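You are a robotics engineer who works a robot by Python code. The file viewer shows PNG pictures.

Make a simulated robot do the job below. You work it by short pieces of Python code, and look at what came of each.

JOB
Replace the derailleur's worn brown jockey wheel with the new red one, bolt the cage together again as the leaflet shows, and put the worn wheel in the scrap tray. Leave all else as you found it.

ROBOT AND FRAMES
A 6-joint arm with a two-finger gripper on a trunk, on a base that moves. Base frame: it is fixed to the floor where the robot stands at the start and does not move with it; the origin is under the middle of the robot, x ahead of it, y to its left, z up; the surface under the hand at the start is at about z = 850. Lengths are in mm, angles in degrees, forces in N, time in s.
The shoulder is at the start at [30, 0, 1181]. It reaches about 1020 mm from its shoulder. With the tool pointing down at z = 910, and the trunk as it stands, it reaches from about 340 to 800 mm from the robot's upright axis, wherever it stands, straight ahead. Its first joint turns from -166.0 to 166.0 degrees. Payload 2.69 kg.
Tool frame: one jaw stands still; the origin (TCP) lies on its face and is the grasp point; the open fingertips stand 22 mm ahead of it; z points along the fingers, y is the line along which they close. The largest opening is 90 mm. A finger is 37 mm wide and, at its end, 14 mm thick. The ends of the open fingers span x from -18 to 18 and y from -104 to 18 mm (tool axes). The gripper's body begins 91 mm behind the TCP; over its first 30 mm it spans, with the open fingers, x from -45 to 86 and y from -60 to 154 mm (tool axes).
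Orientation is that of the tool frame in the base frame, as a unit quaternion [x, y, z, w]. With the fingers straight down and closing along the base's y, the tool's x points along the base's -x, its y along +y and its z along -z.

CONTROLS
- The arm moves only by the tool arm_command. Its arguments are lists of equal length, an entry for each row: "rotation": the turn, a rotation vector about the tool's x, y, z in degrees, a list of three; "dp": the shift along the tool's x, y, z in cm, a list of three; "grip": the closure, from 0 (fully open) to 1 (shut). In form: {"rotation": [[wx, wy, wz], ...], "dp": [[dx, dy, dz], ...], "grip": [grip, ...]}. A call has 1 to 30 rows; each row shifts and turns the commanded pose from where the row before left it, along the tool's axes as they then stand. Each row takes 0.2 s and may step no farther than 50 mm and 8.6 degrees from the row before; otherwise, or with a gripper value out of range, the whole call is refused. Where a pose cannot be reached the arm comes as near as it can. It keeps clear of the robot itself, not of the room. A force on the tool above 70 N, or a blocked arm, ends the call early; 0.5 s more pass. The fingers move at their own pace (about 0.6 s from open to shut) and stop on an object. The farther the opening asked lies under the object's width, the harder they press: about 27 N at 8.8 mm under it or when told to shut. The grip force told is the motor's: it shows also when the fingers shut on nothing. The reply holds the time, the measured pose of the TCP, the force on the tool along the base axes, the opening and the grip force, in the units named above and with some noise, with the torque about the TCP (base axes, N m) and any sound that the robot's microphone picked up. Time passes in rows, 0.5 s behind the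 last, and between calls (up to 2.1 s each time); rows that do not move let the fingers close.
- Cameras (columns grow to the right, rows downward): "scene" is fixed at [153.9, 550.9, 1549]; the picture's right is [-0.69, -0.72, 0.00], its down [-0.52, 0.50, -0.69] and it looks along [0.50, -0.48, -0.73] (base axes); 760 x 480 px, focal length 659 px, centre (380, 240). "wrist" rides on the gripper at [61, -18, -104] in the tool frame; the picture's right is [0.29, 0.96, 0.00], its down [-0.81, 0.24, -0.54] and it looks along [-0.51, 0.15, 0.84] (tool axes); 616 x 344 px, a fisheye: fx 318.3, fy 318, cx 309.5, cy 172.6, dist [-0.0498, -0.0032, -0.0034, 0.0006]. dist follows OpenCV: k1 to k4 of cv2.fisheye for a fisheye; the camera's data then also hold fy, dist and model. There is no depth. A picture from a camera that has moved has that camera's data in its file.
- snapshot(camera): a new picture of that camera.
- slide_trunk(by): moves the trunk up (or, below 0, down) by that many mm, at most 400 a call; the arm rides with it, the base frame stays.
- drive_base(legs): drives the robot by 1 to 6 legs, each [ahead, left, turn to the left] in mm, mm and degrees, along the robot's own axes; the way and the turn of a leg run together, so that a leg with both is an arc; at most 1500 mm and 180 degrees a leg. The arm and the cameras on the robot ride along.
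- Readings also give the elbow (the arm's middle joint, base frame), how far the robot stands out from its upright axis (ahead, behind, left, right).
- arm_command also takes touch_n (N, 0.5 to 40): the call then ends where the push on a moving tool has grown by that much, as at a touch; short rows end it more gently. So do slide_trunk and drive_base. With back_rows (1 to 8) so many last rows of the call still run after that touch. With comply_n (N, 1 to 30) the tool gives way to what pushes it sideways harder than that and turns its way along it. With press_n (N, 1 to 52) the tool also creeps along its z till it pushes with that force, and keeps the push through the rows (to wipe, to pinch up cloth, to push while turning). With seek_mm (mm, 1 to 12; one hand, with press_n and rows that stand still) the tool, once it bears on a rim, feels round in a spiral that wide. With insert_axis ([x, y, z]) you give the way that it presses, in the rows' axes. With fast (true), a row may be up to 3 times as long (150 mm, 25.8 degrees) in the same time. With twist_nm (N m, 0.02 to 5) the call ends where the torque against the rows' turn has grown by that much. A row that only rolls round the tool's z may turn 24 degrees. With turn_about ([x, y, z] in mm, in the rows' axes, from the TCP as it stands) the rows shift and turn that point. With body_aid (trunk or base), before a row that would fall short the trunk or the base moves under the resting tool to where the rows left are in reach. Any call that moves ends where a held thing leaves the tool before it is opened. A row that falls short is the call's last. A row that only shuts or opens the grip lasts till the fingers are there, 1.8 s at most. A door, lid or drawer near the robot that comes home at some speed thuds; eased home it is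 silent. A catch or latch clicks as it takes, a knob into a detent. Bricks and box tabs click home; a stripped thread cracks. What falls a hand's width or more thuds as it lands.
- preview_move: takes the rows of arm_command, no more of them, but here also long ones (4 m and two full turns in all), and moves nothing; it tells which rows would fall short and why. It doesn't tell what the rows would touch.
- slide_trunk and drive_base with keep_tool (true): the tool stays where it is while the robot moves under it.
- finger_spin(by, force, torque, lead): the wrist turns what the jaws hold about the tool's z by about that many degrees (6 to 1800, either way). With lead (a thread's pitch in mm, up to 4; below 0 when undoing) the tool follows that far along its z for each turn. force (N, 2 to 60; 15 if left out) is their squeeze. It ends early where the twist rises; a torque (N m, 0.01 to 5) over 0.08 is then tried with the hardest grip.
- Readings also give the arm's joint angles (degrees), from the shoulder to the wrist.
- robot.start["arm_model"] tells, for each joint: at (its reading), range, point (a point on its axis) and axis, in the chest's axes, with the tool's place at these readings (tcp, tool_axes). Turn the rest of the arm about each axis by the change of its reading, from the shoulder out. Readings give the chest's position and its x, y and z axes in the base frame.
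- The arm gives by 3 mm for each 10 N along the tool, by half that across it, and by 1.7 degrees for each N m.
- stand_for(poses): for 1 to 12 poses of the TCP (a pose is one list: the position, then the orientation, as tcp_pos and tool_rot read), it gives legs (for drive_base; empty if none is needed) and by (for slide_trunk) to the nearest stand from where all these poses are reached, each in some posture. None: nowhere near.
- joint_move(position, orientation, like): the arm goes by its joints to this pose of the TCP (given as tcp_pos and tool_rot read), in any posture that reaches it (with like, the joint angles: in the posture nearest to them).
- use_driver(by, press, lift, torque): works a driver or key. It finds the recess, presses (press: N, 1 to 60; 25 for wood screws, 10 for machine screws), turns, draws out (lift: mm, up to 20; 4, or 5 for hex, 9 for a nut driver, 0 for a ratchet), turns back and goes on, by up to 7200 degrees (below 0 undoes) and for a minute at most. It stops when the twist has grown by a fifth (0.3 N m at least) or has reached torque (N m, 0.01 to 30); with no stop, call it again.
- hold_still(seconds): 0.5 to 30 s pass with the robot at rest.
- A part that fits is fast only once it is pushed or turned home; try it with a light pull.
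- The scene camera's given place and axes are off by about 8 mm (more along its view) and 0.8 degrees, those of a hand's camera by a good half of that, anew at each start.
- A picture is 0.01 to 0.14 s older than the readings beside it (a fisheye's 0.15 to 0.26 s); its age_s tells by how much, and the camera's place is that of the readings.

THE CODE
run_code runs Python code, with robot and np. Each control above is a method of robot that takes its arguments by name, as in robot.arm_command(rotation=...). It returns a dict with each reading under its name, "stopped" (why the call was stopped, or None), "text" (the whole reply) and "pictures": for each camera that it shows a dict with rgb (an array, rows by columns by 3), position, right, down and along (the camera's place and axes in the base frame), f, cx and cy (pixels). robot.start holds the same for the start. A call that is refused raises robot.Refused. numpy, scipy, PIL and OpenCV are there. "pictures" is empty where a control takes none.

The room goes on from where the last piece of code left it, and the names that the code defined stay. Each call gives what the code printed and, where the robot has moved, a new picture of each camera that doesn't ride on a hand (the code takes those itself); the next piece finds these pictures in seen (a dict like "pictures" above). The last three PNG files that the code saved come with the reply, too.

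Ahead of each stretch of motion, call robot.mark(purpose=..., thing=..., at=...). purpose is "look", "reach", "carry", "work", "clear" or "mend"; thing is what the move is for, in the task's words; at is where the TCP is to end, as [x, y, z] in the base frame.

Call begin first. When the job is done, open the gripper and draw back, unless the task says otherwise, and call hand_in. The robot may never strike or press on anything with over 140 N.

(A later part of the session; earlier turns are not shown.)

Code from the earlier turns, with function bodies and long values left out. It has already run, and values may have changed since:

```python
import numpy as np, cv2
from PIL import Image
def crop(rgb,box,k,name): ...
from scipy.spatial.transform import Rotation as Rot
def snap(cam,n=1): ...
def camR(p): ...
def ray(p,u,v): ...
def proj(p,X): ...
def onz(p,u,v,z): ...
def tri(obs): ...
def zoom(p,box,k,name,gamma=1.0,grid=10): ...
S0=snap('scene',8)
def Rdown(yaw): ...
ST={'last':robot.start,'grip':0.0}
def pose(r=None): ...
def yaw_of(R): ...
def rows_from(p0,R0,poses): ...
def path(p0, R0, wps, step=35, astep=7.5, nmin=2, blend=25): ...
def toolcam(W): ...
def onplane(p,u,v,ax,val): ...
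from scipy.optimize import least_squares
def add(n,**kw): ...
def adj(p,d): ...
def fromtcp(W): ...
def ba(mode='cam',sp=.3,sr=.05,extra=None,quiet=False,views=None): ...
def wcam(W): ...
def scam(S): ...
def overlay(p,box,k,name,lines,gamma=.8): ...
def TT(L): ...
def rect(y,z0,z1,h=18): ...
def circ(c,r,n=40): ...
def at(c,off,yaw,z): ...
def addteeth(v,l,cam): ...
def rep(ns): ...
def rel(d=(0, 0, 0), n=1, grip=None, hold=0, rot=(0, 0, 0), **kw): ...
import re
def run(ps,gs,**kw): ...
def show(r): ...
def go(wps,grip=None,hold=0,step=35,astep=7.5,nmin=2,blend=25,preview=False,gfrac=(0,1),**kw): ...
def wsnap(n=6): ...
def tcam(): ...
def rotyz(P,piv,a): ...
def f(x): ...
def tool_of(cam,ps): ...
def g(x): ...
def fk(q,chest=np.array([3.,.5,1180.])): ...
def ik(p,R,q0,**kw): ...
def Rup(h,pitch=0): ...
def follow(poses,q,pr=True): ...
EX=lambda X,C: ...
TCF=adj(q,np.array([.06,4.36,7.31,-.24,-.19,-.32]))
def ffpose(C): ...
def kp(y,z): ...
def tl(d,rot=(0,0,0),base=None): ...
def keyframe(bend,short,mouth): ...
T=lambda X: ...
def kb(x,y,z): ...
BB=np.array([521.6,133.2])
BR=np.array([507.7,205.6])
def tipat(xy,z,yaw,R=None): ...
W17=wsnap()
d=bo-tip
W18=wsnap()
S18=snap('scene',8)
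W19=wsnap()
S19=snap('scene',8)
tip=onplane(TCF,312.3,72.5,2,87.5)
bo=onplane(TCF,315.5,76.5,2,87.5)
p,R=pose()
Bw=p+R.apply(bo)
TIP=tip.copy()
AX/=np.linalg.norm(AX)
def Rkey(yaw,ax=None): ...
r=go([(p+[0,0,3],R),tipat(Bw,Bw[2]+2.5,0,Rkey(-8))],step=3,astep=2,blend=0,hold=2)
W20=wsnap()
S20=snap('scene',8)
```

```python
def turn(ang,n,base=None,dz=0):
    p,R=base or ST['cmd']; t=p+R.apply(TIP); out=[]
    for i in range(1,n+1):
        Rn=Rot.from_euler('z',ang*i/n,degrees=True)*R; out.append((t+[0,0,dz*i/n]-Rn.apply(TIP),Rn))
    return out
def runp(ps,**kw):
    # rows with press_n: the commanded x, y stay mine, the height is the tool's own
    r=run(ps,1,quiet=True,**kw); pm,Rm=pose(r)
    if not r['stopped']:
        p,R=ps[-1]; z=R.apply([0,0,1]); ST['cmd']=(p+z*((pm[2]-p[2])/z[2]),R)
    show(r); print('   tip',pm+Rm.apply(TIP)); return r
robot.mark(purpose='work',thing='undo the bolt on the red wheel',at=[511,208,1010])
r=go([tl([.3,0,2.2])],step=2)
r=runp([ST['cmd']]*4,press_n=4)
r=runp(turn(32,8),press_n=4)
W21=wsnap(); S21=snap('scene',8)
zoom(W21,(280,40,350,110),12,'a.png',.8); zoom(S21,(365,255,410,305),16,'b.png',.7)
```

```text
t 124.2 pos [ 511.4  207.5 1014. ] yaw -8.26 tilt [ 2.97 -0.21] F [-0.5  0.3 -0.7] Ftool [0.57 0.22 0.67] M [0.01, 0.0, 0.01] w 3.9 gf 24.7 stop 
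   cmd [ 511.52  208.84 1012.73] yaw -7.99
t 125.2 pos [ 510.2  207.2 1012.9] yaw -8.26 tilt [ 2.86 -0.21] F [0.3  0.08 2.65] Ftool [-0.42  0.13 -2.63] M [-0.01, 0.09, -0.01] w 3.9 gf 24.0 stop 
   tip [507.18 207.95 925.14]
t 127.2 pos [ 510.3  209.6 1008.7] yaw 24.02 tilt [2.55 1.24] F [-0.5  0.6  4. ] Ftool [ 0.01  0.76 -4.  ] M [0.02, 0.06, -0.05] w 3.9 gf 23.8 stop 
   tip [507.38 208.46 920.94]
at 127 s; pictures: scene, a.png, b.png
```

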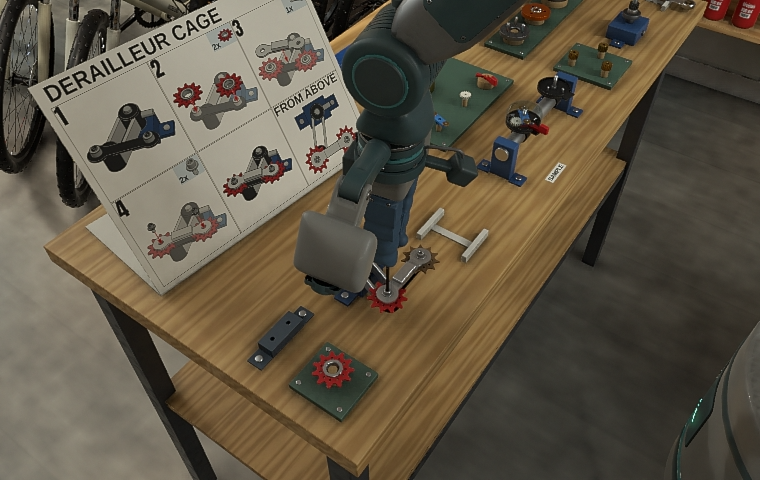

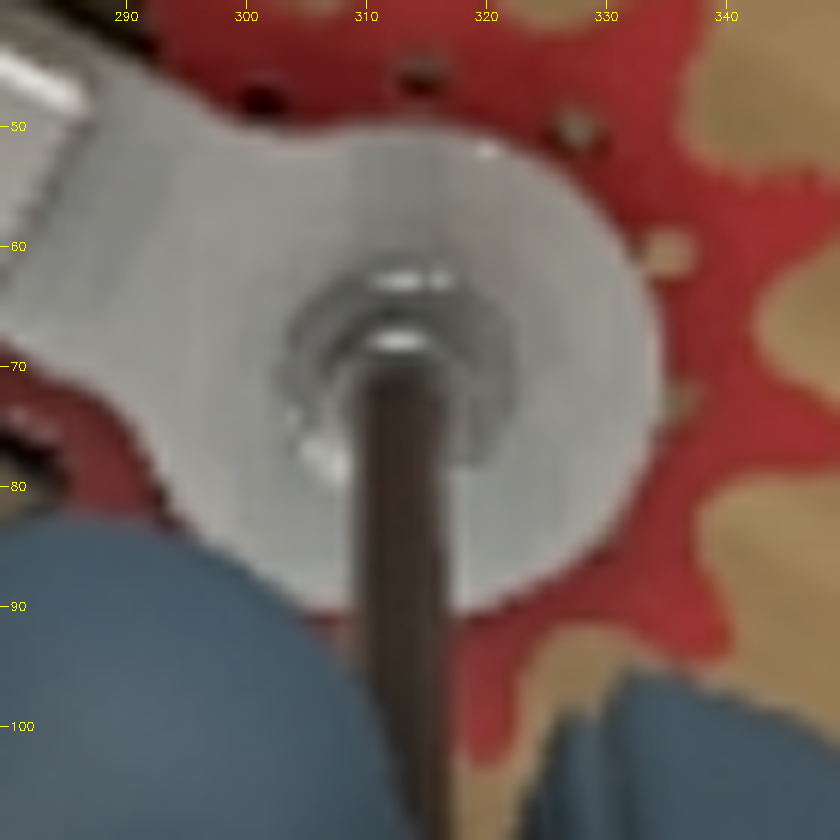

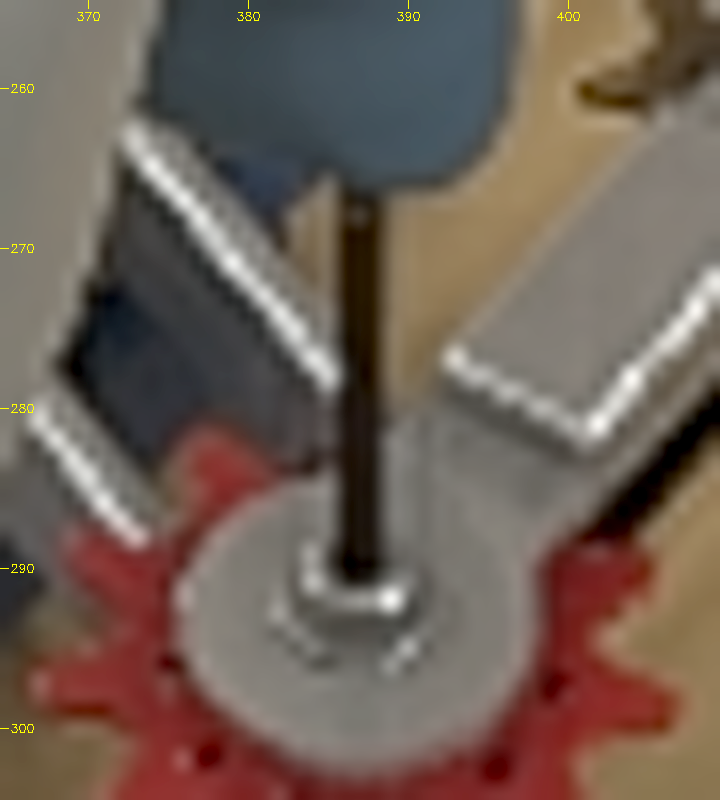

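```python
for i in range(3):
    r=runp(turn(16,3),press_n=4,twist_nm=.45)
    if r['stopped'] or abs(r['moment'][2])>.3: break
W22=wsnap(); zoom(W22,(230,20,370,230),6,'a.png',.7)
```

```text
t 128.3 pos [ 510.8  209.7 1010.2] yaw 39.93 tilt [2.22 2.27] F [1.3 1.2 3. ] Ftool [-1.93  0.1  -2.9 ] M [0.08, 0.01, -0.05] w 4.3 gf 24.9 stop 
   tip [508.48 208.38 922.42]
t 129.6 pos [ 510.5  211.  1009.5] yaw 55.95 tilt [1.57 2.65] F [-0.8  0.   3.1] Ftool [ 0.28  0.67 -3.12] M [0.03, 0.02, -0.01] w 4.3 gf 24.6 stop 
   tip [508.74 208.87 921.73]
t 130.6 pos [ 509.4  211.6 1010.5] yaw 71.78 tilt [0.34 2.65] F [-0.6 -0.3  3.8] Ftool [ 0.3   0.51 -3.81] M [-0.06, 0.07, -0.03] w 4.3 gf 25.4 stop 
   tip [507.6  208.56 922.75]
at 131 s; pictures: scene, a.png
```

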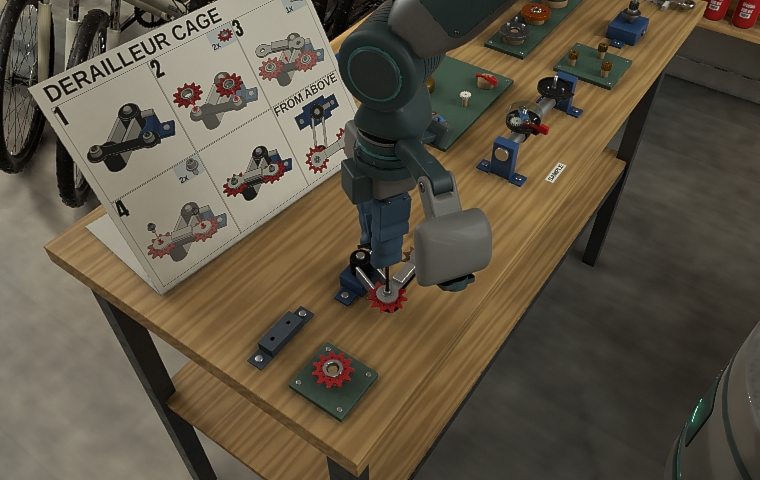

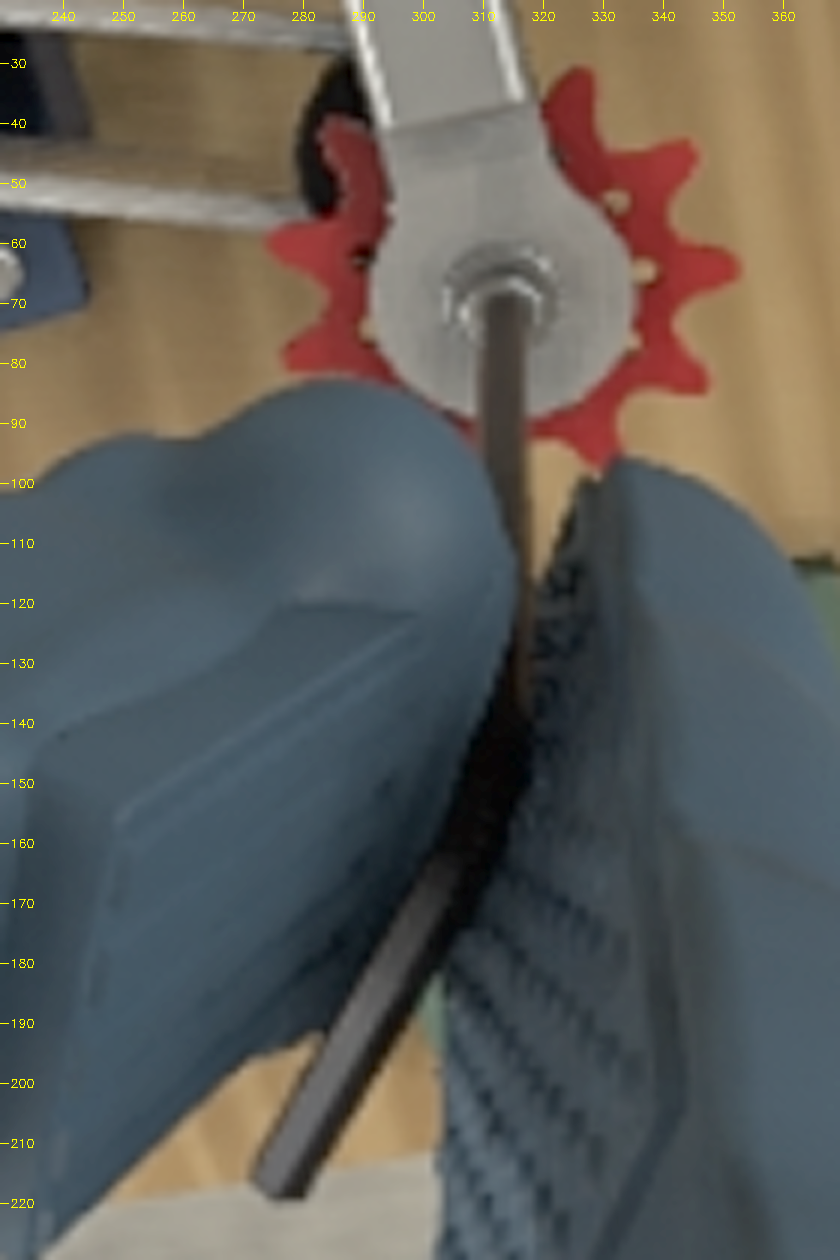

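```python
print(onplane(TCF,313.3,71.3,2,84))
p,R=ST['cmd']; t=p+R.apply(TIP); y=yaw_of(R); print(t,y)
TIP=np.array([2.6,.6,87.5]); AX=np.array([0,0,1.])
tg=tipat(t,t[2]-.3,y+8)
r=runp(path(p,R,[tg],step=1.5,astep=2.5),press_n=4)
W23=wsnap(); zoom(W23,(230,20,370,230),6,'a.png',.7)
r=robot.hold_still(seconds=.6); show(r)
```

```text
[ 9.22  0.05 84.  ]
[508.86 209.69 922.73] 72.00748116182099
t 132.0 pos [ 508.1  210.8 1009.2] yaw 80.02 tilt [-0.01 -0.16] F [-0.3  2.   2.1] Ftool [-1.91  0.64 -2.11] M [0.14, 0.06, -0.02] w 4.1 gf 24.8 stop 
   tip [507.04 208.1  921.71]
t 132.6 pos [ 508.1  210.7 1009.2] yaw 80.02 tilt [0. 0.] F [-0.73  1.48  3.31] Ftool [-1.33  0.98 -3.31] M [0.14, 0.12, 0.01] w 4.1 gf 25.0 stop
at 133 s; pictures: scene, a.png
```

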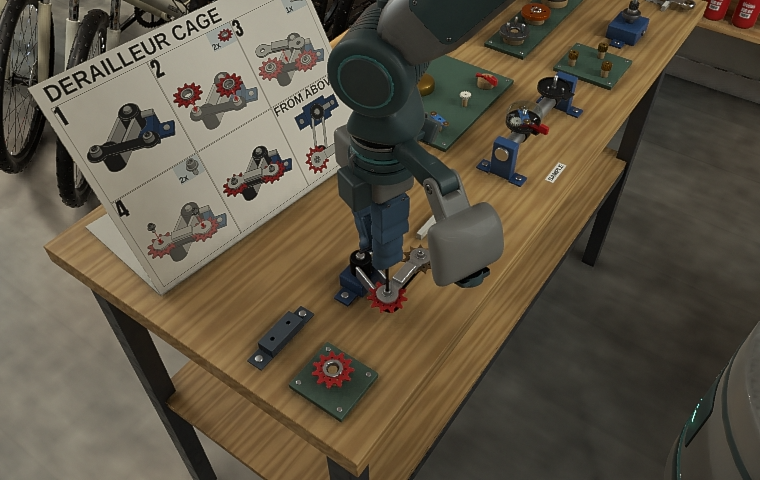

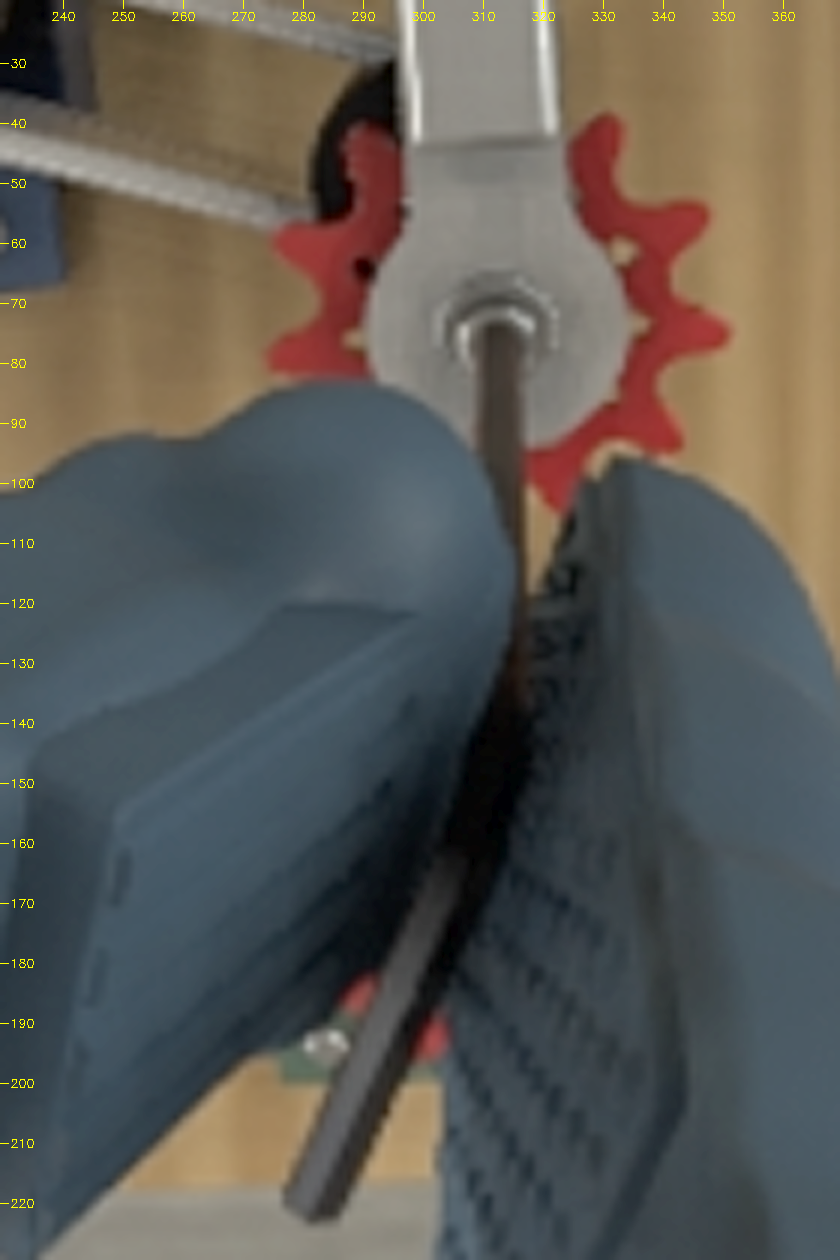

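```python
from scipy.ndimage import map_coordinates, gaussian_filter
def samp(img,uv): return map_coordinates(img,[uv[...,1],uv[...,0]],order=1,mode='nearest')
def find_disc(W,guess,zp,cam=None,dbg=None,up=np.array([0,0,1.]),r0=13.5):
    cam=cam or TCF; I=W['rgb'].astype(float); s=gaussian_filter((I[...,0]-I[...,2])/(I[...,0]+I[...,2]+10),.5); lum=gaussian_filter(I.mean(2),.5)
    c=np.array(guess[:2],float)
    for it in range(3):
        E=[]; rr=np.arange(r0-3.2,r0+3.2,.1)
        for a in np.radians(np.arange(0,360,4)):
            Q=np.c_[c[0]+rr*np.cos(a),c[1]+rr*np.sin(a),zp+0*rr]; uv=proj(cam,Q); v=samp(s,uv); l=samp(lum,uv)
            if not(-.04<v[:5].mean()<.12) or l[:5].mean()<70 or v[-8:].max()<.2 or v.min()<-.06: continue
            k=np.argmax(v>(v[:5].mean()+v.max())/2); lo=max(k-10,0); hi=min(k+8,len(rr))
            g=-np.gradient(l)[lo:hi]
            if g.max()<=0: continue
            w=np.maximum(g-g.max()*.5,0); j=(w*np.arange(lo,hi)).sum()/w.sum(); E.append([np.interp(j,np.arange(len(rr)),uv[:,0]),np.interp(j,np.arange(len(rr)),uv[:,1])])
        E=np.array(E)
        if len(E)<12: return None,len(E),9
        A=np.array([onplane(cam,u,v,2,zp) for u,v in E])[:,:2]; B=np.array([onplane(cam,u,v,2,zp+2.0) for u,v in E])[:,:2]
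        f=lambda x:np.minimum(np.linalg.norm(A-x[:2],axis=1),np.linalg.norm(B-x[:2],axis=1))-x[2]
        o=least_squares(lambda x:np.r_[f(x),(x[2]-r0)*1.5],[*c,r0],loss='cauchy',f_scale=.2); c=o.x[:2]
    if dbg is not None: dbg.append(E)
    return np.r_[c,zp],int((np.abs(f(o.x))<.3).sum()),o.x[2]
def find_tip(W,zt=87.5):
    l=W['rgb'].astype(float).mean(2); us=[]
    for v in range(80,86):
        row=l[v,303:323]; bg=np.percentile(row,80); w=np.maximum((bg+row.min())/2+.2*(bg-row.min())-row,0); us.append((w*np.arange(303,323)).sum()/w.sum())
    u=np.mean(us)-.3; vv=np.arange(60,86,.1)
    pr=np.mean([samp(l,np.c_[u+d+0*vv,vv]) for d in(-1,0,1)],0); k0=pr[vv>80].mean()
    i=np.where(pr>k0*1.45+6)[0]; ve=vv[i[-1]] if len(i) else np.nan
    return onplane(TCF,u,ve+3.1,2,zt),(round(u,1),round(ve,1))
for n,W in dict(W17=W17,W18=W18,W20=W20,W21=W21,W22=W22,W23=W23).items():
    zp=W['pose'][0][2]-918.2; print(n,'zp %.1f'%zp,find_disc(W,(6,0),zp),find_tip(W),find_tip(W,84)[0])
```

```text
W17 zp 109.5 (array([  5.17,   3.38, 109.5 ]), 58, np.float64(13.566067434927845)) (array([ 5.52, -0.02, 87.5 ]), (np.float64(311.3), np.float64(72.3))) [ 6.42 -0.31 84.  ]
W18 zp 99.1 (array([ 4.59,  1.41, 99.1 ]), 49, np.float64(13.508409157460406)) (array([ 5.81,  0.06, 87.5 ]), (np.float64(311.6), np.float64(71.9))) [ 6.71 -0.23 84.  ]
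W20 zp 97.1 (array([ 7.53,  0.55, 97.1 ]), 49, np.float64(13.421166486600557)) (array([ 7.17,  0.1 , 87.5 ]), (np.float64(312.3), np.float64(69.9))) [ 8.04 -0.18 84.  ]
W21 zp 90.5 (array([ 7.64,  0.24, 90.5 ]), 51, np.float64(13.37959178533087)) (array([ 7.3 ,  0.11, 87.5 ]), (np.float64(312.4), np.float64(69.7))) [ 8.17 -0.18 84.  ]
W22 zp 92.3 (array([ 8.41,  0.29, 92.3 ]), 47, np.float64(13.646036719588931)) (array([ 8.19,  0.16, 87.5 ]), (np.float64(312.9), np.float64(68.4))) [ 9.04 -0.13 84.  ]
W23 zp 91.0 (array([ 5.38,  0.7 , 91.  ]), 42, np.float64(13.600845856274175)) (array([ 5.29,  0.76, 87.5 ]), (np.float64(312.5), np.float64(73.0))) [ 6.19  0.46 84.  ]
at 133 s; pictures: none, as the robot has not moved
```

```python
def prof(ang,mx=24):
    a=abs(ang); n=int(np.ceil(a/mx+1.0)); w=np.ones(n); 
    if n>2: w[0]=w[-1]=.5
    return list(np.sign(ang)*a*w/w.sum())
def roll(angs,about,dps=None,**kw):
    # angs: yaw steps (anticlockwise from above positive); dps: tool mm per row; about: point in the tool
    dps=dps or [[0,0,0]]*len(angs); p,R=ST['cmd']; about=np.array(about,float); ps=[]
    for a,d in zip(angs,dps):
        t=p+R.apply(about+np.array(d,float)); R=R*Rot.from_euler('z',-a,degrees=True); p=t-R.apply(about); ps.append((p,R))
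    r=robot.arm_command(rotation=[[0,0,-float(a)] for a in angs],dp=[[x/10 for x in d] for d in dps],grip=[1]*len(angs),turn_about=about.tolist(),**kw)
    ST['last']=r; pm,Rm=pose(r)
    if r['stopped']:
        p0,R0=ST['cmd']; m=re.search(r'row (\d+)',r['stopped']); k=int(m.group(1)) if m else len(angs)
        ex=sum(angs[:max(k-1,0)]); dy=(yaw_of(Rm)-yaw_of(R0)-ex+180)%360-180+ex
        t=p0+R0.apply(about); R=R0*Rot.from_euler('z',-dy,degrees=True); p=t-R.apply(about)
    if 'press_n' in kw or r['stopped']: p=np.r_[p[:2],pm[2]]
    ST['cmd']=(p,R); return r
def brief(r,tag=''):
    p,R=pose(r); z=R.apply([0,0,1]); ex=[l for l in r['text'].split('\n') if 'sound' in l or 'click' in l or 'heard' in l]
    print(tag,'t %.0f z %.1f yaw %.0f tilt'%(r['time_s'],p[2],yaw_of(R)),np.degrees(z[:2]).round(1),'F',r['wrist_force'],'Mz',r['moment'][2],'w',r['gripper_width'],(r['stopped'] or '')[:60],ex)
ZPL=918.2
def look(n=4):
    W=wsnap(n); zp=W['pose'][0][2]-ZPL; t,px=find_tip(W); d,cnt,rad=find_disc(W,t,zp); return W,t,d,cnt,rad
r=roll([0,0],[3,.6,87.5],[[1.3,0,0],[1.2,0,0]],press_n=4); brief(r,'straighten')
r=roll(prof(95),[3,.6,87.5],press_n=4); brief(r,'turn')
pf=prof(-306); r=roll([0,0]+pf+[0],[3,.6,87.5],[[0,0,-3],[0,0,-4]]+[[0,0,0]]*(len(pf)+1)); brief(r,'back'); print(r['joint angles'])
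W24,t,d,cnt,rad=look(); print(t,d,cnt,rad); S24=snap('scene',8)
zoom(W24,(280,40,350,110),12,'a.png',.8); zoom(S24,(365,255,410,305),16,'b.png',.7)
```

```text
straighten t 133 z 1009.5 yaw 80 tilt [-0.1  0.1] F [-1.5, 2.6, 2.6] Mz -0.03 w 4.1  []
turn t 135 z 1011.1 yaw 175 tilt [ 0.3 -0.4] F [2.4, -1.2, 3.9] Mz -0.04 w 4.1  []
back t 139 z 1014.7 yaw -131 tilt [-0.  -0.3] F [0.2, 0.6, 0.6] Mz 0.01 w 4.1  []
[-23.4, 30.1, 0.0, 109.0, -0.4, 40.9, 154.7]
[ 4.56  0.35 87.5 ] [ 5.33  4.21 96.5 ] 53 13.611845289263753
at 139 s; pictures: scene, a.png, b.png
```

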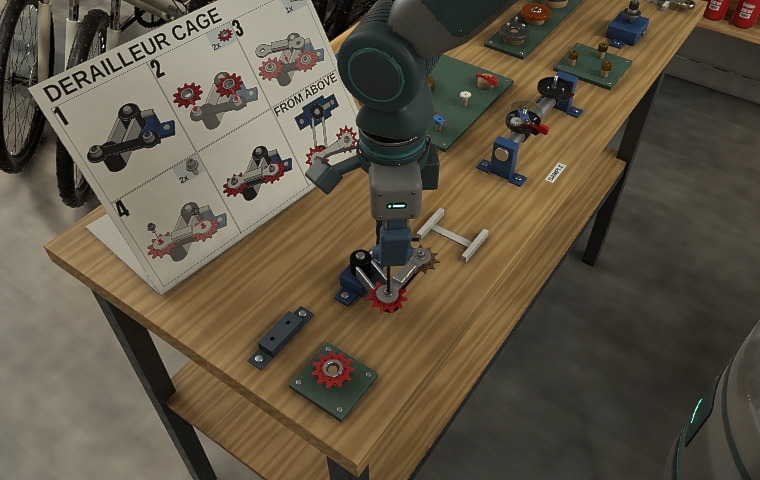

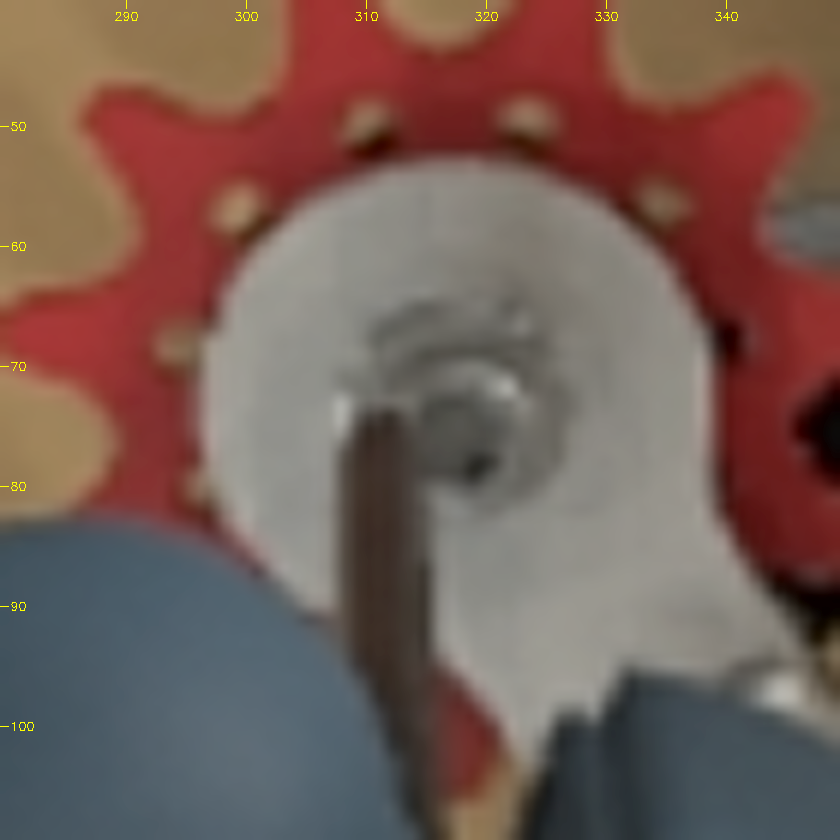

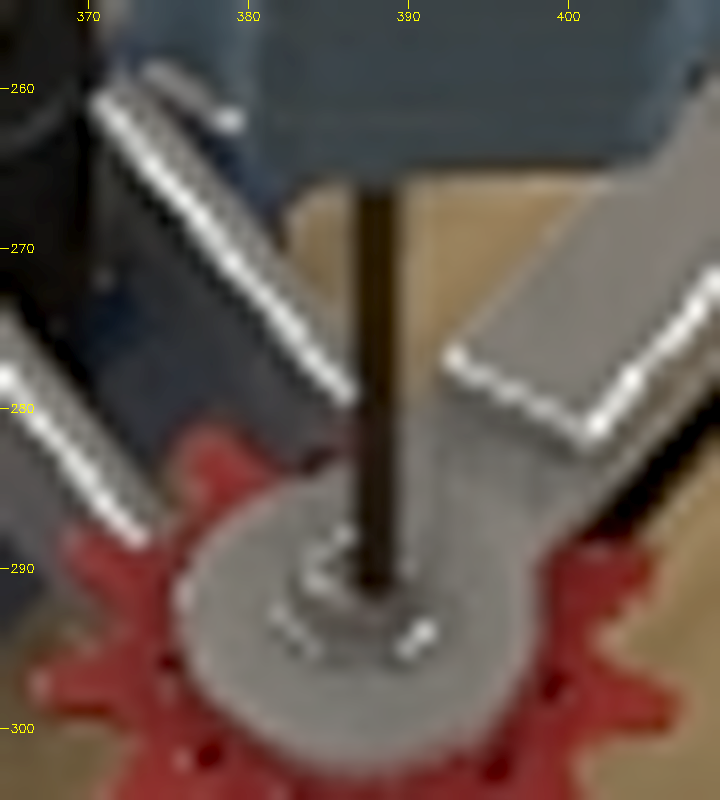

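```python
for n,W in dict(W17=W17,W18=W18,W20=W20,W21=W21,W22=W22,W23=W23,W24=W24).items():
    zp=W['pose'][0][2]-ZPL; d,_,_=find_disc(W,find_tip(W)[0],zp)
    p,R=W['cmd']; pm,Rm=W['pose']; C=adj(W,np.array([.06,4.36,7.31,-.24,-.19,-.32])); f=ffpose(C)
    print(n,'yaw %.0f'%yaw_of(R),'cmd',(p+R.apply(d))[:2],'read',(pm+Rm.apply(d))[:2],'cam',(f[0]+f[1].apply(d))[:2])
```

```text
W17 yaw 30 cmd [506.7 208. ] read [508.1  207.89] cam [507.28 205.6 ]
W18 yaw 30 cmd [506.2  208.44] read [508.41 208.66] cam [508.01 206.85]
W20 yaw -8 cmd [509.42 210.17] read [508.26 208.51] cam [508.7  206.62]
W21 yaw 24 cmd [508.79 210.  ] read [507.26 208.68] cam [508.33 208.33]
W22 yaw 72 cmd [508.34 209.14] read [507.05 207.99] cam [506.73 206.94]
W23 yaw 80 cmd [508.28 206.98] read [506.46 205.37] cam [507.27 204.98]
W24 yaw -131 cmd [512.62 206.23] read [511.36 205.43] cam [510.13 205.25]
at 139 s; pictures: none, as the robot has not moved
```

```python
DELTA=np.array([-.5,-2.2,0]); BIAS=np.array([-.35,.2,0])
LOG=[]
def centre(W=None):
    W,t,d,cnt,rad=look()
    if d is None or cnt<20 or abs(rad-13.5)>.6 or not np.isfinite(t).all(): raise RuntimeError(('vision',t,d,cnt,rad))
    o=d-t-BIAS; o[2]=0; return W,t,o
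def stroke(sg,total=306,press=4,back=True,tw=.3):
    W,t,o=centre(); ab=t+DELTA; z0=pose()[0][2]
    if np.linalg.norm(o)>1.2: roll([0,0],ab,[list(o),[0,0,0]]); o=o*0
    r=roll([0,0,sg*3,sg*4,sg*5,sg*6],ab,[list(o)]+[[0,0,0]]*5,press_n=press); z1=pose()[0][2]
    r=roll(prof(sg*(total-18)),ab,press_n=press,twist_nm=tw); z2=pose()[0][2]
    brief(r,'tip %s off %s z %.1f > %.1f > %.1f |'%(t[:2],o[:2],z0,z1,z2))
    LOG.append((z0,z1,z2))
    if r['stopped'] or not back: return r
    pf=prof(-sg*total); r=roll([0,0]+pf+[0],ab,[[0,0,-3],[0,0,-3.5]]+[[0,0,0]]*(len(pf)+1)); return r
SR=[snap('scene',10)]
for i in range(2):
    r=stroke(1); SR.append(snap('scene',10))
    if r['stopped']: break
W25,t,o=centre(); print(t,o,pose()[0])
zoom(W25,(280,40,350,110),12,'a.png',.8); zoom(SR[-1],(365,255,410,305),16,'b.png',.7)
```

```text
tip [4.55 0.34] off [0. 0.] z 1014.7 > 1010.1 > 1010.4 | t 145 z 1010.4 yaw 175 tilt [0.  0.1] F [-0.7, 0.6, 3.5] Mz -0.01 w 4.1  []
tip [4.7  0.16] off [-0.01 -0.2 ] z 1014.8 > 1010.6 > 1012.5 | t 154 z 1012.5 yaw 175 tilt [-0.4 -0.4] F [-1.3, -0.3, 4.8] Mz 0.02 w 4.1  []
[ 4.55  0.1  87.5 ] [0.3  0.08 0.  ] [ 508.7  203.4 1016.7]
at 158 s; pictures: scene, a.png, b.png
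```

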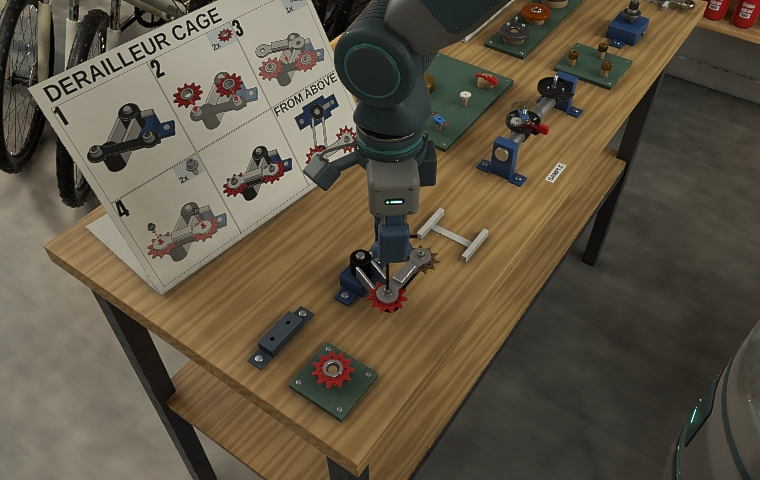

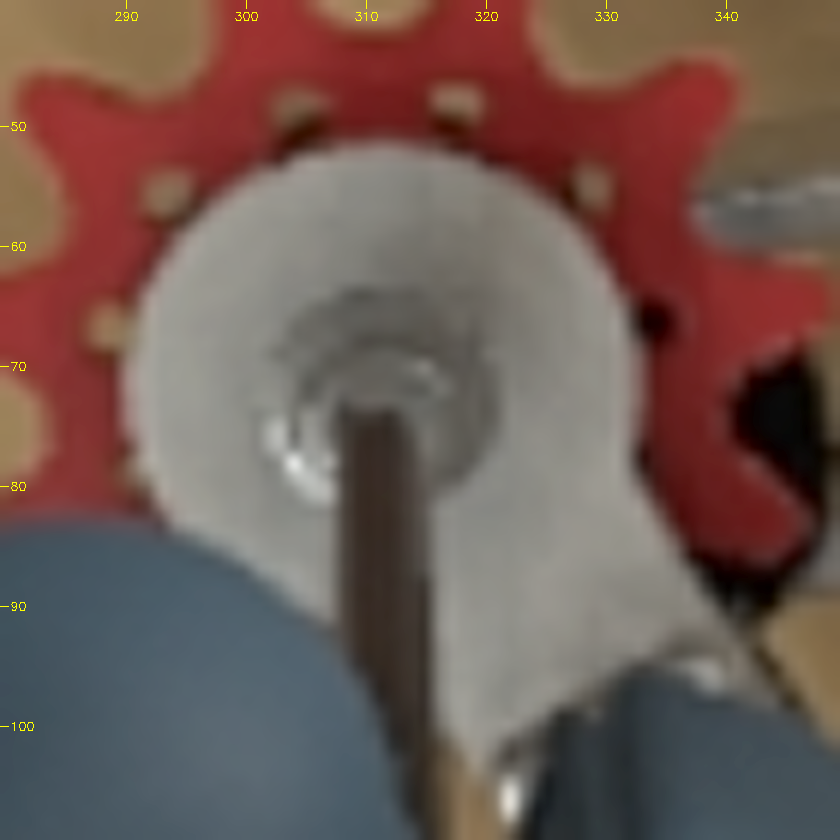

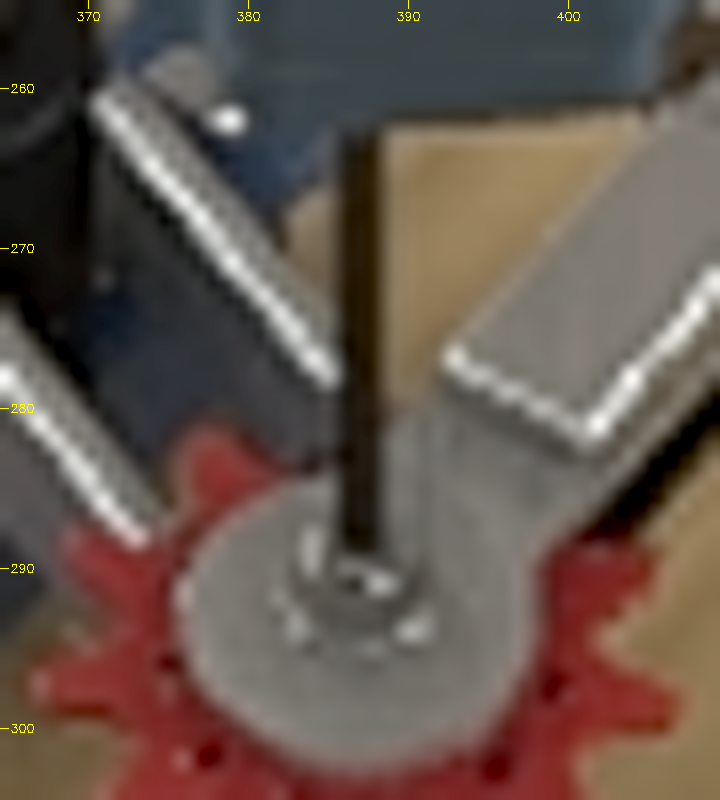

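```python
def montage(L,box,k,name,gamma=.8):
    x0,y0,x1,y1=box; ims=[cv2.resize(p['rgb'][y0:y1,x0:x1],None,fx=k,fy=k,interpolation=cv2.INTER_CUBIC) for p in L]
    im=np.concatenate(ims,1); im=(255*(im/255.)**gamma).astype(np.uint8).copy()
    for y in range(y0+2,y1,2):
        for j in range(len(L)): cv2.line(im,(j*(x1-x0)*k,int((y-y0+.5)*k)),(j*(x1-x0)*k+(14 if y%10==0 else 6),int((y-y0+.5)*k)),(255,255,0),1)
    Image.fromarray(im).save(name)
for i in range(3):
    r=stroke(1); SR.append(snap('scene',10))
    if r['stopped']: break
montage([S0]+SR[1:],(378,276,396,302),14,'a.png')
```

```text
tip [4.55 0.1 ] off [0.3  0.08] z 1016.7 > 1010.8 > 1011.9 | t 163 z 1011.9 yaw 175 tilt [-0.  -0.6] F [0.2, -0.3, 3.9] Mz -0.02 w 4.1  []
tip [4.57 0.17] off [-0.15 -0.18] z 1017.8 > 1011.1 > 1013.9 | t 172 z 1013.9 yaw 175 tilt [-0.  -0.5] F [0.2, -0.6, 4.3] Mz 0.01 w 4.1  []
tip [4.12 0.23] off [ 0.13 -0.19] z 1018.6 > 1012.0 > 1012.4 | t 181 z 1012.4 yaw 175 tilt [-0.  -0.2] F [-0.5, -0.3, 3.6] Mz 0.0 w 4.1  []
at 185 s; pictures: scene, a.png
```

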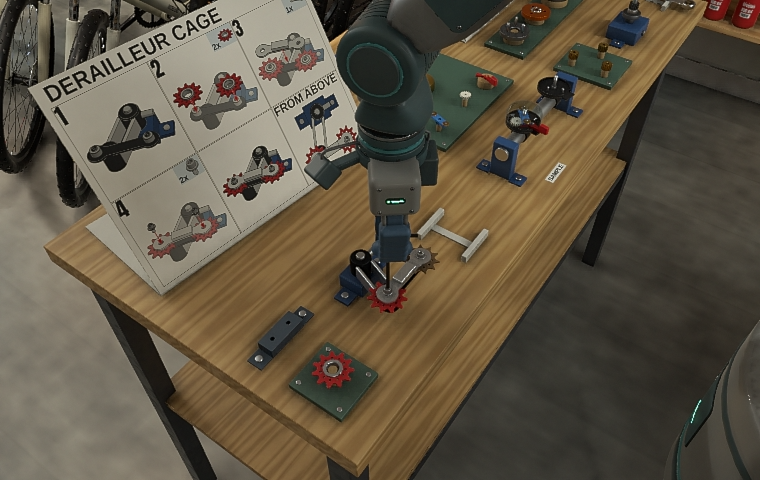

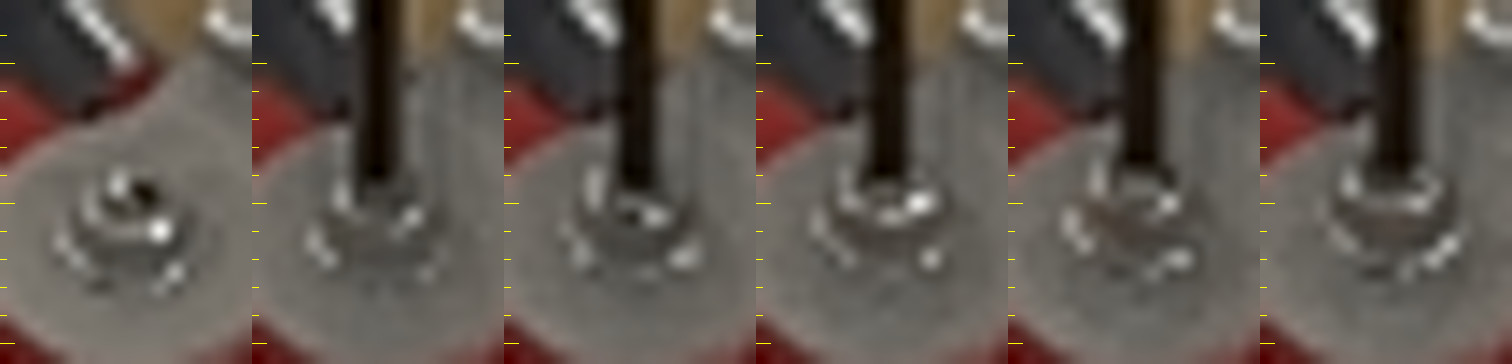

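```python
for i in range(2):
    r=stroke(1); SR.append(snap('scene',10))
    if r['stopped']: break
montage([S0]+SR[-5:],(378,276,396,302),14,'a.png')
W26,t,o=centre(); print(t,o,pose()[0]); zoom(W26,(230,20,370,230),6,'b.png',.7)
```

```text
tip [3.96 0.15] off [ 0.57 -0.12] z 1017.2 > 1015.2 > 1015.6 | t 190 z 1015.6 yaw 175 tilt [ 0.1 -0. ] F [0.0, -0.1, 5.6] Mz -0.03 w 4.1  []
tip [3.95 0.12] off [0.59 0.61] z 1021.0 > 1016.4 > 1012.2 | t 199 z 1012.2 yaw 175 tilt [-0.2  0.1] F [-0.3, 0.6, 3.9] Mz 0.02 w 4.1  []
[ 3.7   0.19 87.5 ] [ 0.32 -0.37  0.  ] [ 509.3  202.8 1016.5]
at 203 s; pictures: scene, a.png, b.png
```

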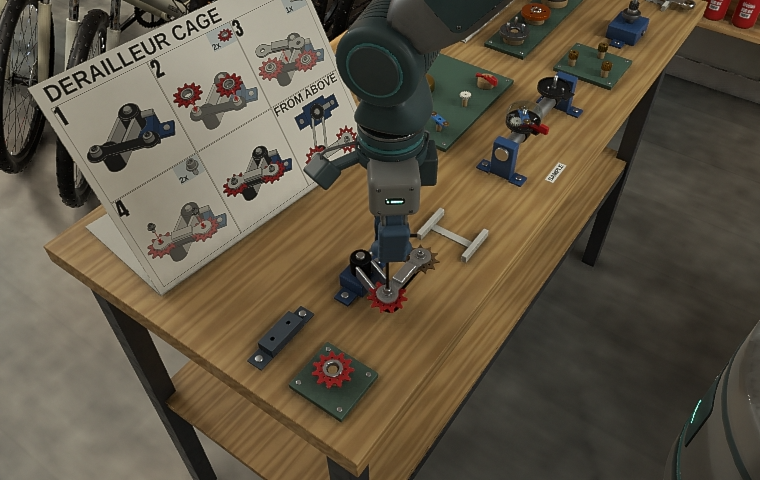

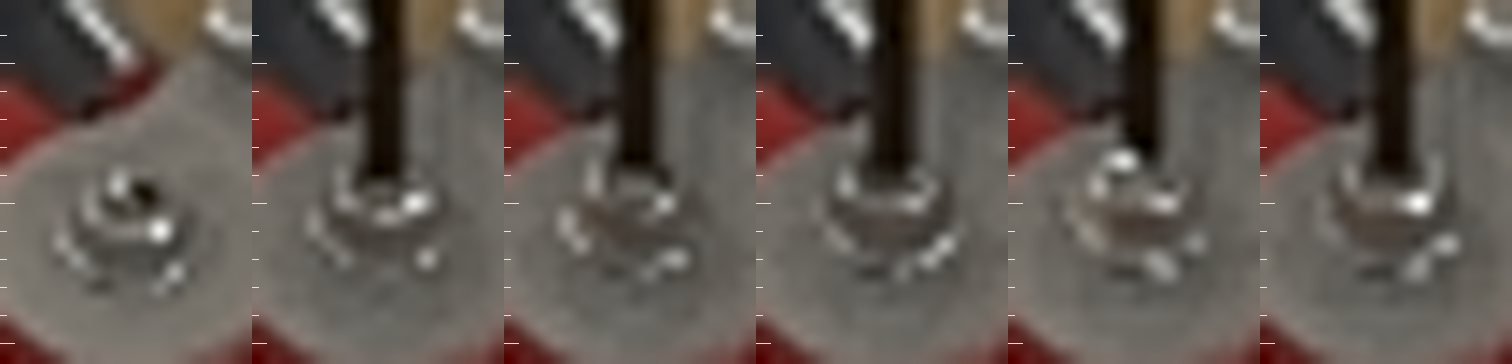

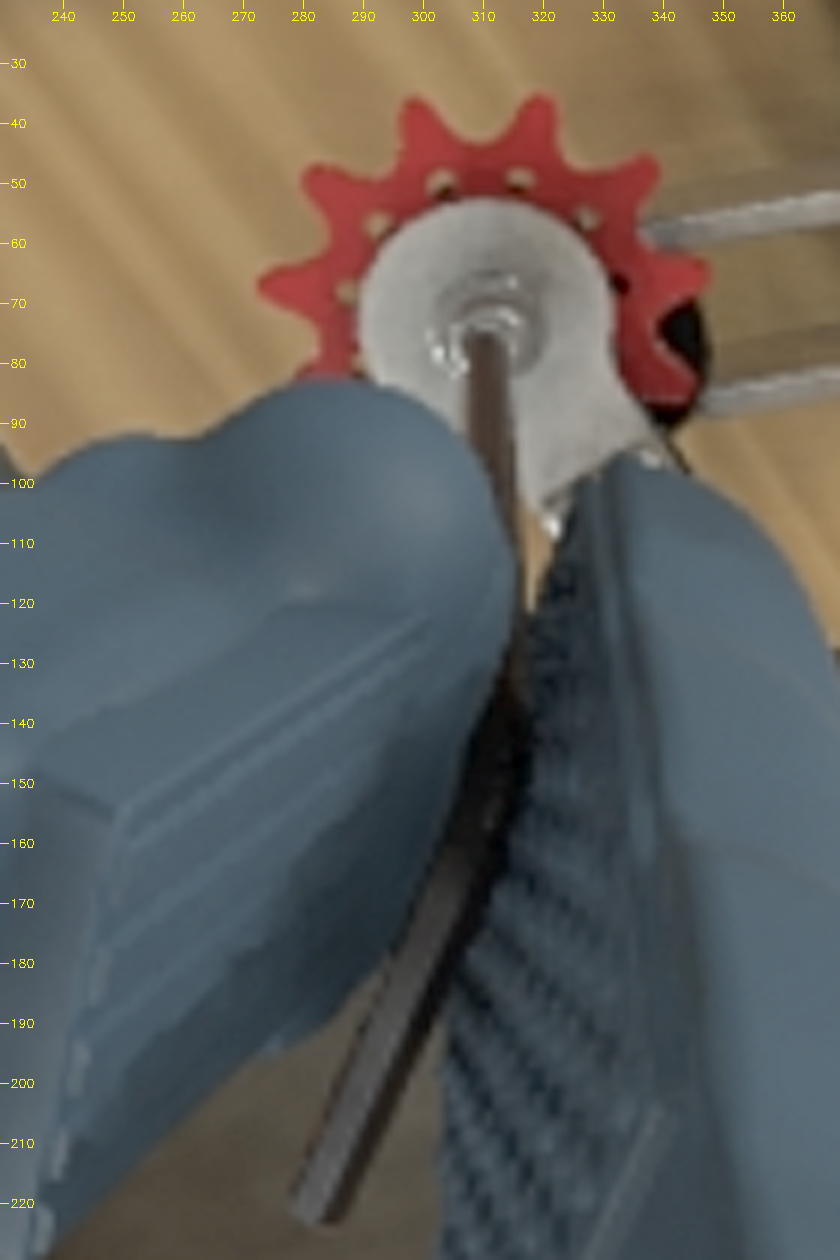

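```python
CRED=ST['cmd']; TIP=t.copy(); print(CRED[0]+CRED[1].apply(t+DELTA+o))
c=ST['cmd']; sh=np.r_[BB-BR,0]+c[1].apply(o)
robot.mark(purpose='work',thing='undo the bolt on the worn wheel',at=(c[0]+sh).round(0).tolist())
r=go([(c[0]+[0,0,7],c[1]),(c[0]+sh+[0,0,7],c[1]),(c[0]+sh+[0,0,-1],c[1])],step=20,blend=10,hold=2)
W27,t,d,cnt,rad=look(); print(t,d,cnt,rad,r['joint angles']); SB=[snap('scene',10)]
zoom(W27,(280,40,350,110),12,'a.png',.8); zoom(SB[0],(398,222,443,272),16,'b.png',.7)
```

```text
[510.9 208.7 931.2]
t 204.4 pos [ 521.9  131.2 1017.3] yaw -131.07 tilt [ 0.04 -0.36] F [-0.03 -0.63 -0.28] Ftool [-0.49  0.39  0.28] M [-0.01, -0.01, -0.02] w 4.1 gf 24.6 stop 
   cmd [ 524.21  132.57 1017.7 ] yaw -130.99
[ 3.91  0.23 87.5 ] [ 2.24  0.44 99.1 ] 44 13.593889102499139 [-15.1, 29.2, 0.0, 110.4, -0.5, 40.2, 146.6]
at 204 s; pictures: scene, a.png, b.png
```

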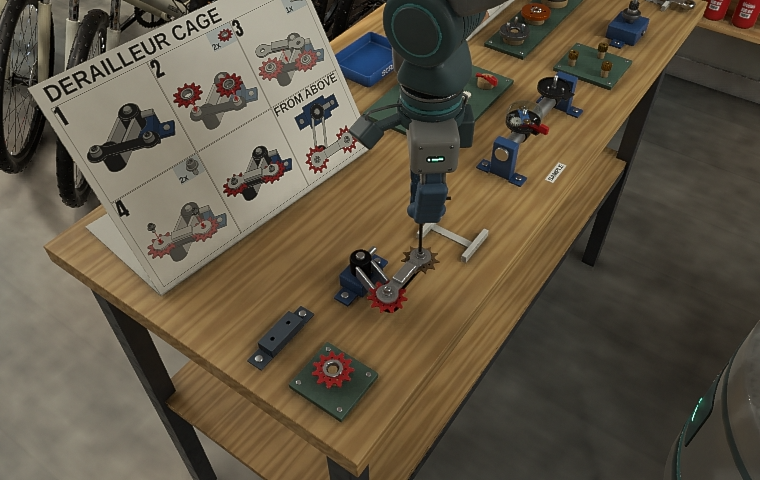

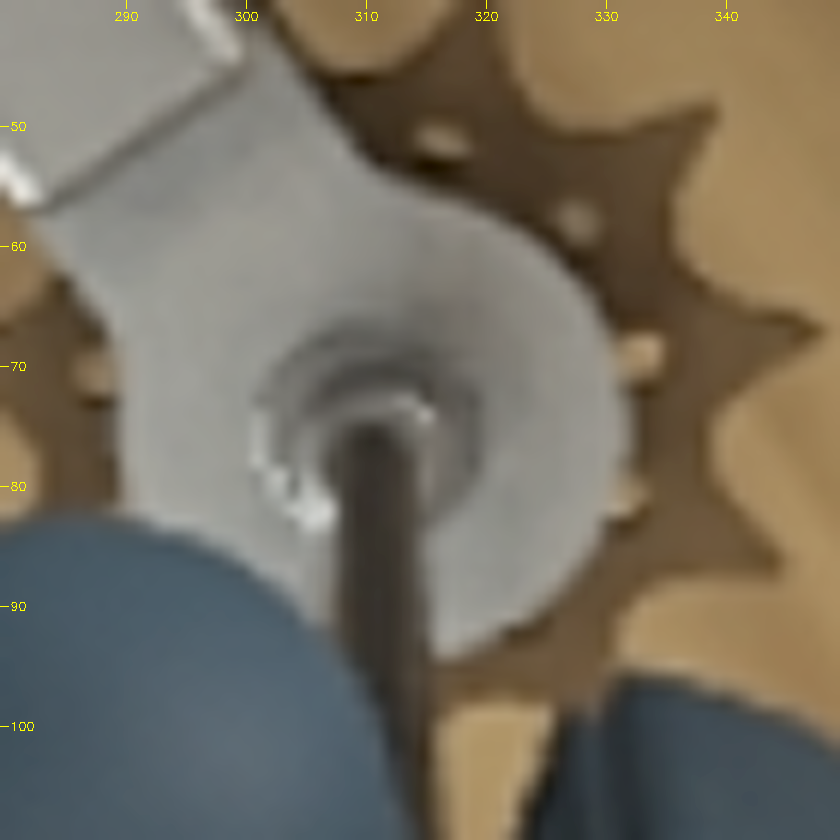

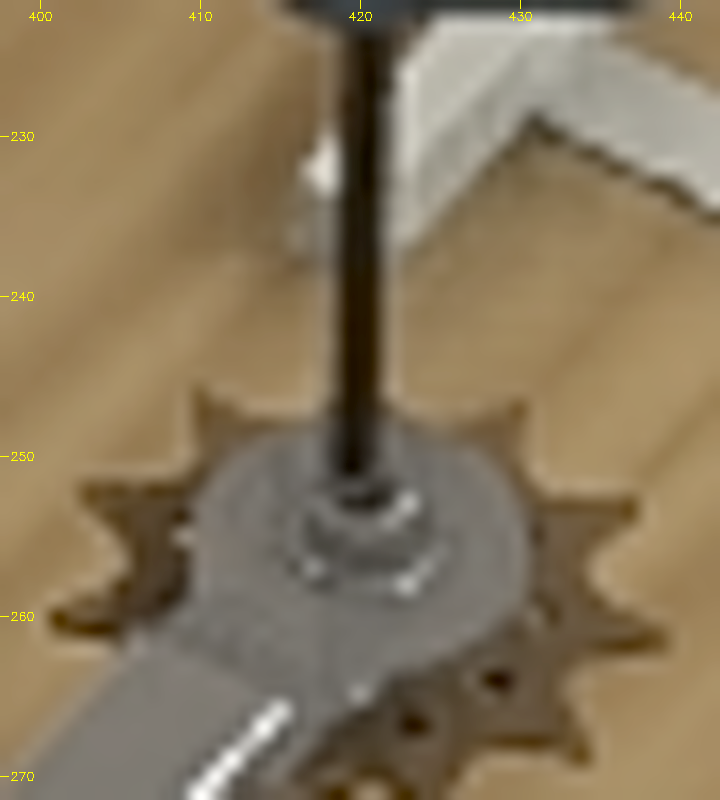

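```python
W,t,o=centre(); ab=t+DELTA
r=roll([0,0],ab,[[o[0],o[1],2.5],[0,0,0]])
r=roll([0,0]+[5]*14,ab,press_n=4,twist_nm=.08); brief(r,'find')
if r['stopped']:
    r=roll([5]*5,ab,press_n=4,twist_nm=.06); brief(r,'more')
```

```text
find t 208 z 1009.8 yaw -88 tilt [ 0.4 -0.4] F [0.3, -1.3, 1.0] Mz -0.05 w 4.4 stopped in row 12: the torque grew by the amount asked; the  []
more t 210 z 1009.5 yaw -63 tilt [ 0.7 -0.3] F [0.4, -1.0, 3.3] Mz 0.01 w 4.4  []
at 210 s; pictures: scene
```

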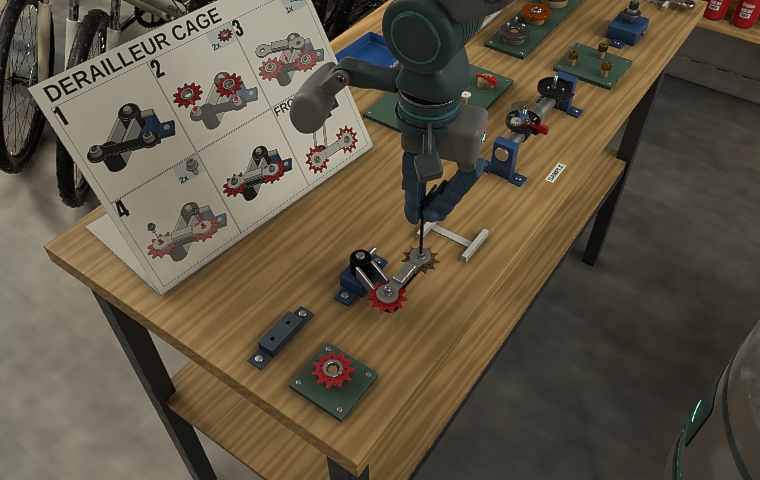

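```python
r=roll(prof(175-yaw_of(ST['cmd'][1])),ab,press_n=4,twist_nm=.3); brief(r,'turn')
pf=prof(-306); r=roll([0,0]+pf+[0],ab,[[0,0,-3],[0,0,-4]]+[[0,0,0]]*(len(pf)+1)); SB.append(snap('scene',10))
def stroke(sg,total=306,press=4,back=True,tw=.3,lift=7.2):
    W,t,o=centre(); ab=t+DELTA; z0=pose()[0][2]; o0=o.copy()
    if np.linalg.norm(o)>1.2: roll([0,0],ab,[list(o),[0,0,0]]); o=o*0
    r=roll([0,0,sg*3,sg*4,sg*5,sg*6],ab,[list(o)]+[[0,0,0]]*5,press_n=press); z1=pose()[0][2]
    r=roll(prof(sg*(total-18)),ab,press_n=press,twist_nm=tw); z2=pose()[0][2]
    brief(r,'tip %s off %s z %.1f > %.1f > %.1f |'%(t[:2],o0[:2],z0,z1,z2)); ST['ab']=ab
    if r['stopped'] or not back: return r
    pf=prof(-sg*total); r=roll([0,0]+pf+[0],ab,[[0,0,-3],[0,0,3-lift]]+[[0,0,0]]*(len(pf)+1)); return r
for i in range(3):
    r=stroke(1); SB.append(snap('scene',10))
    if r['stopped']: break
montage([S0]+SB,(411,239,429,265),14,'a.png')
```

```text
turn t 213 z 1009.6 yaw 175 tilt [ 0.4 -0.4] F [-0.1, -0.6, 3.0] Mz -0.02 w 4.0  []
tip [3.81 0.11] off [ 0.76 -0.95] z 1014.8 > 1011.2 > 1012.0 | t 222 z 1012.0 yaw 175 tilt [ 0.2 -0.2] F [-1.8, -0.5, 4.3] Mz -0.04 w 4.0  []
tip [4.1  0.41] off [-0.28 -0.34] z 1015.0 > 1014.0 > 1011.9 | t 231 z 1011.9 yaw 175 tilt [ 0.6 -0.3] F [0.9, -0.2, 3.9] Mz -0.03 w 4.0  []
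tip [4.77 0.4 ] off [-1.05  0.39] z 1017.8 > 1012.6 > 1011.7 | t 240 z 1011.7 yaw 175 tilt [ 0.6 -0.3] F [0.9, 0.2, 3.4] Mz -0.02 w 4.0  []
at 244 s; pictures: scene, a.png
```

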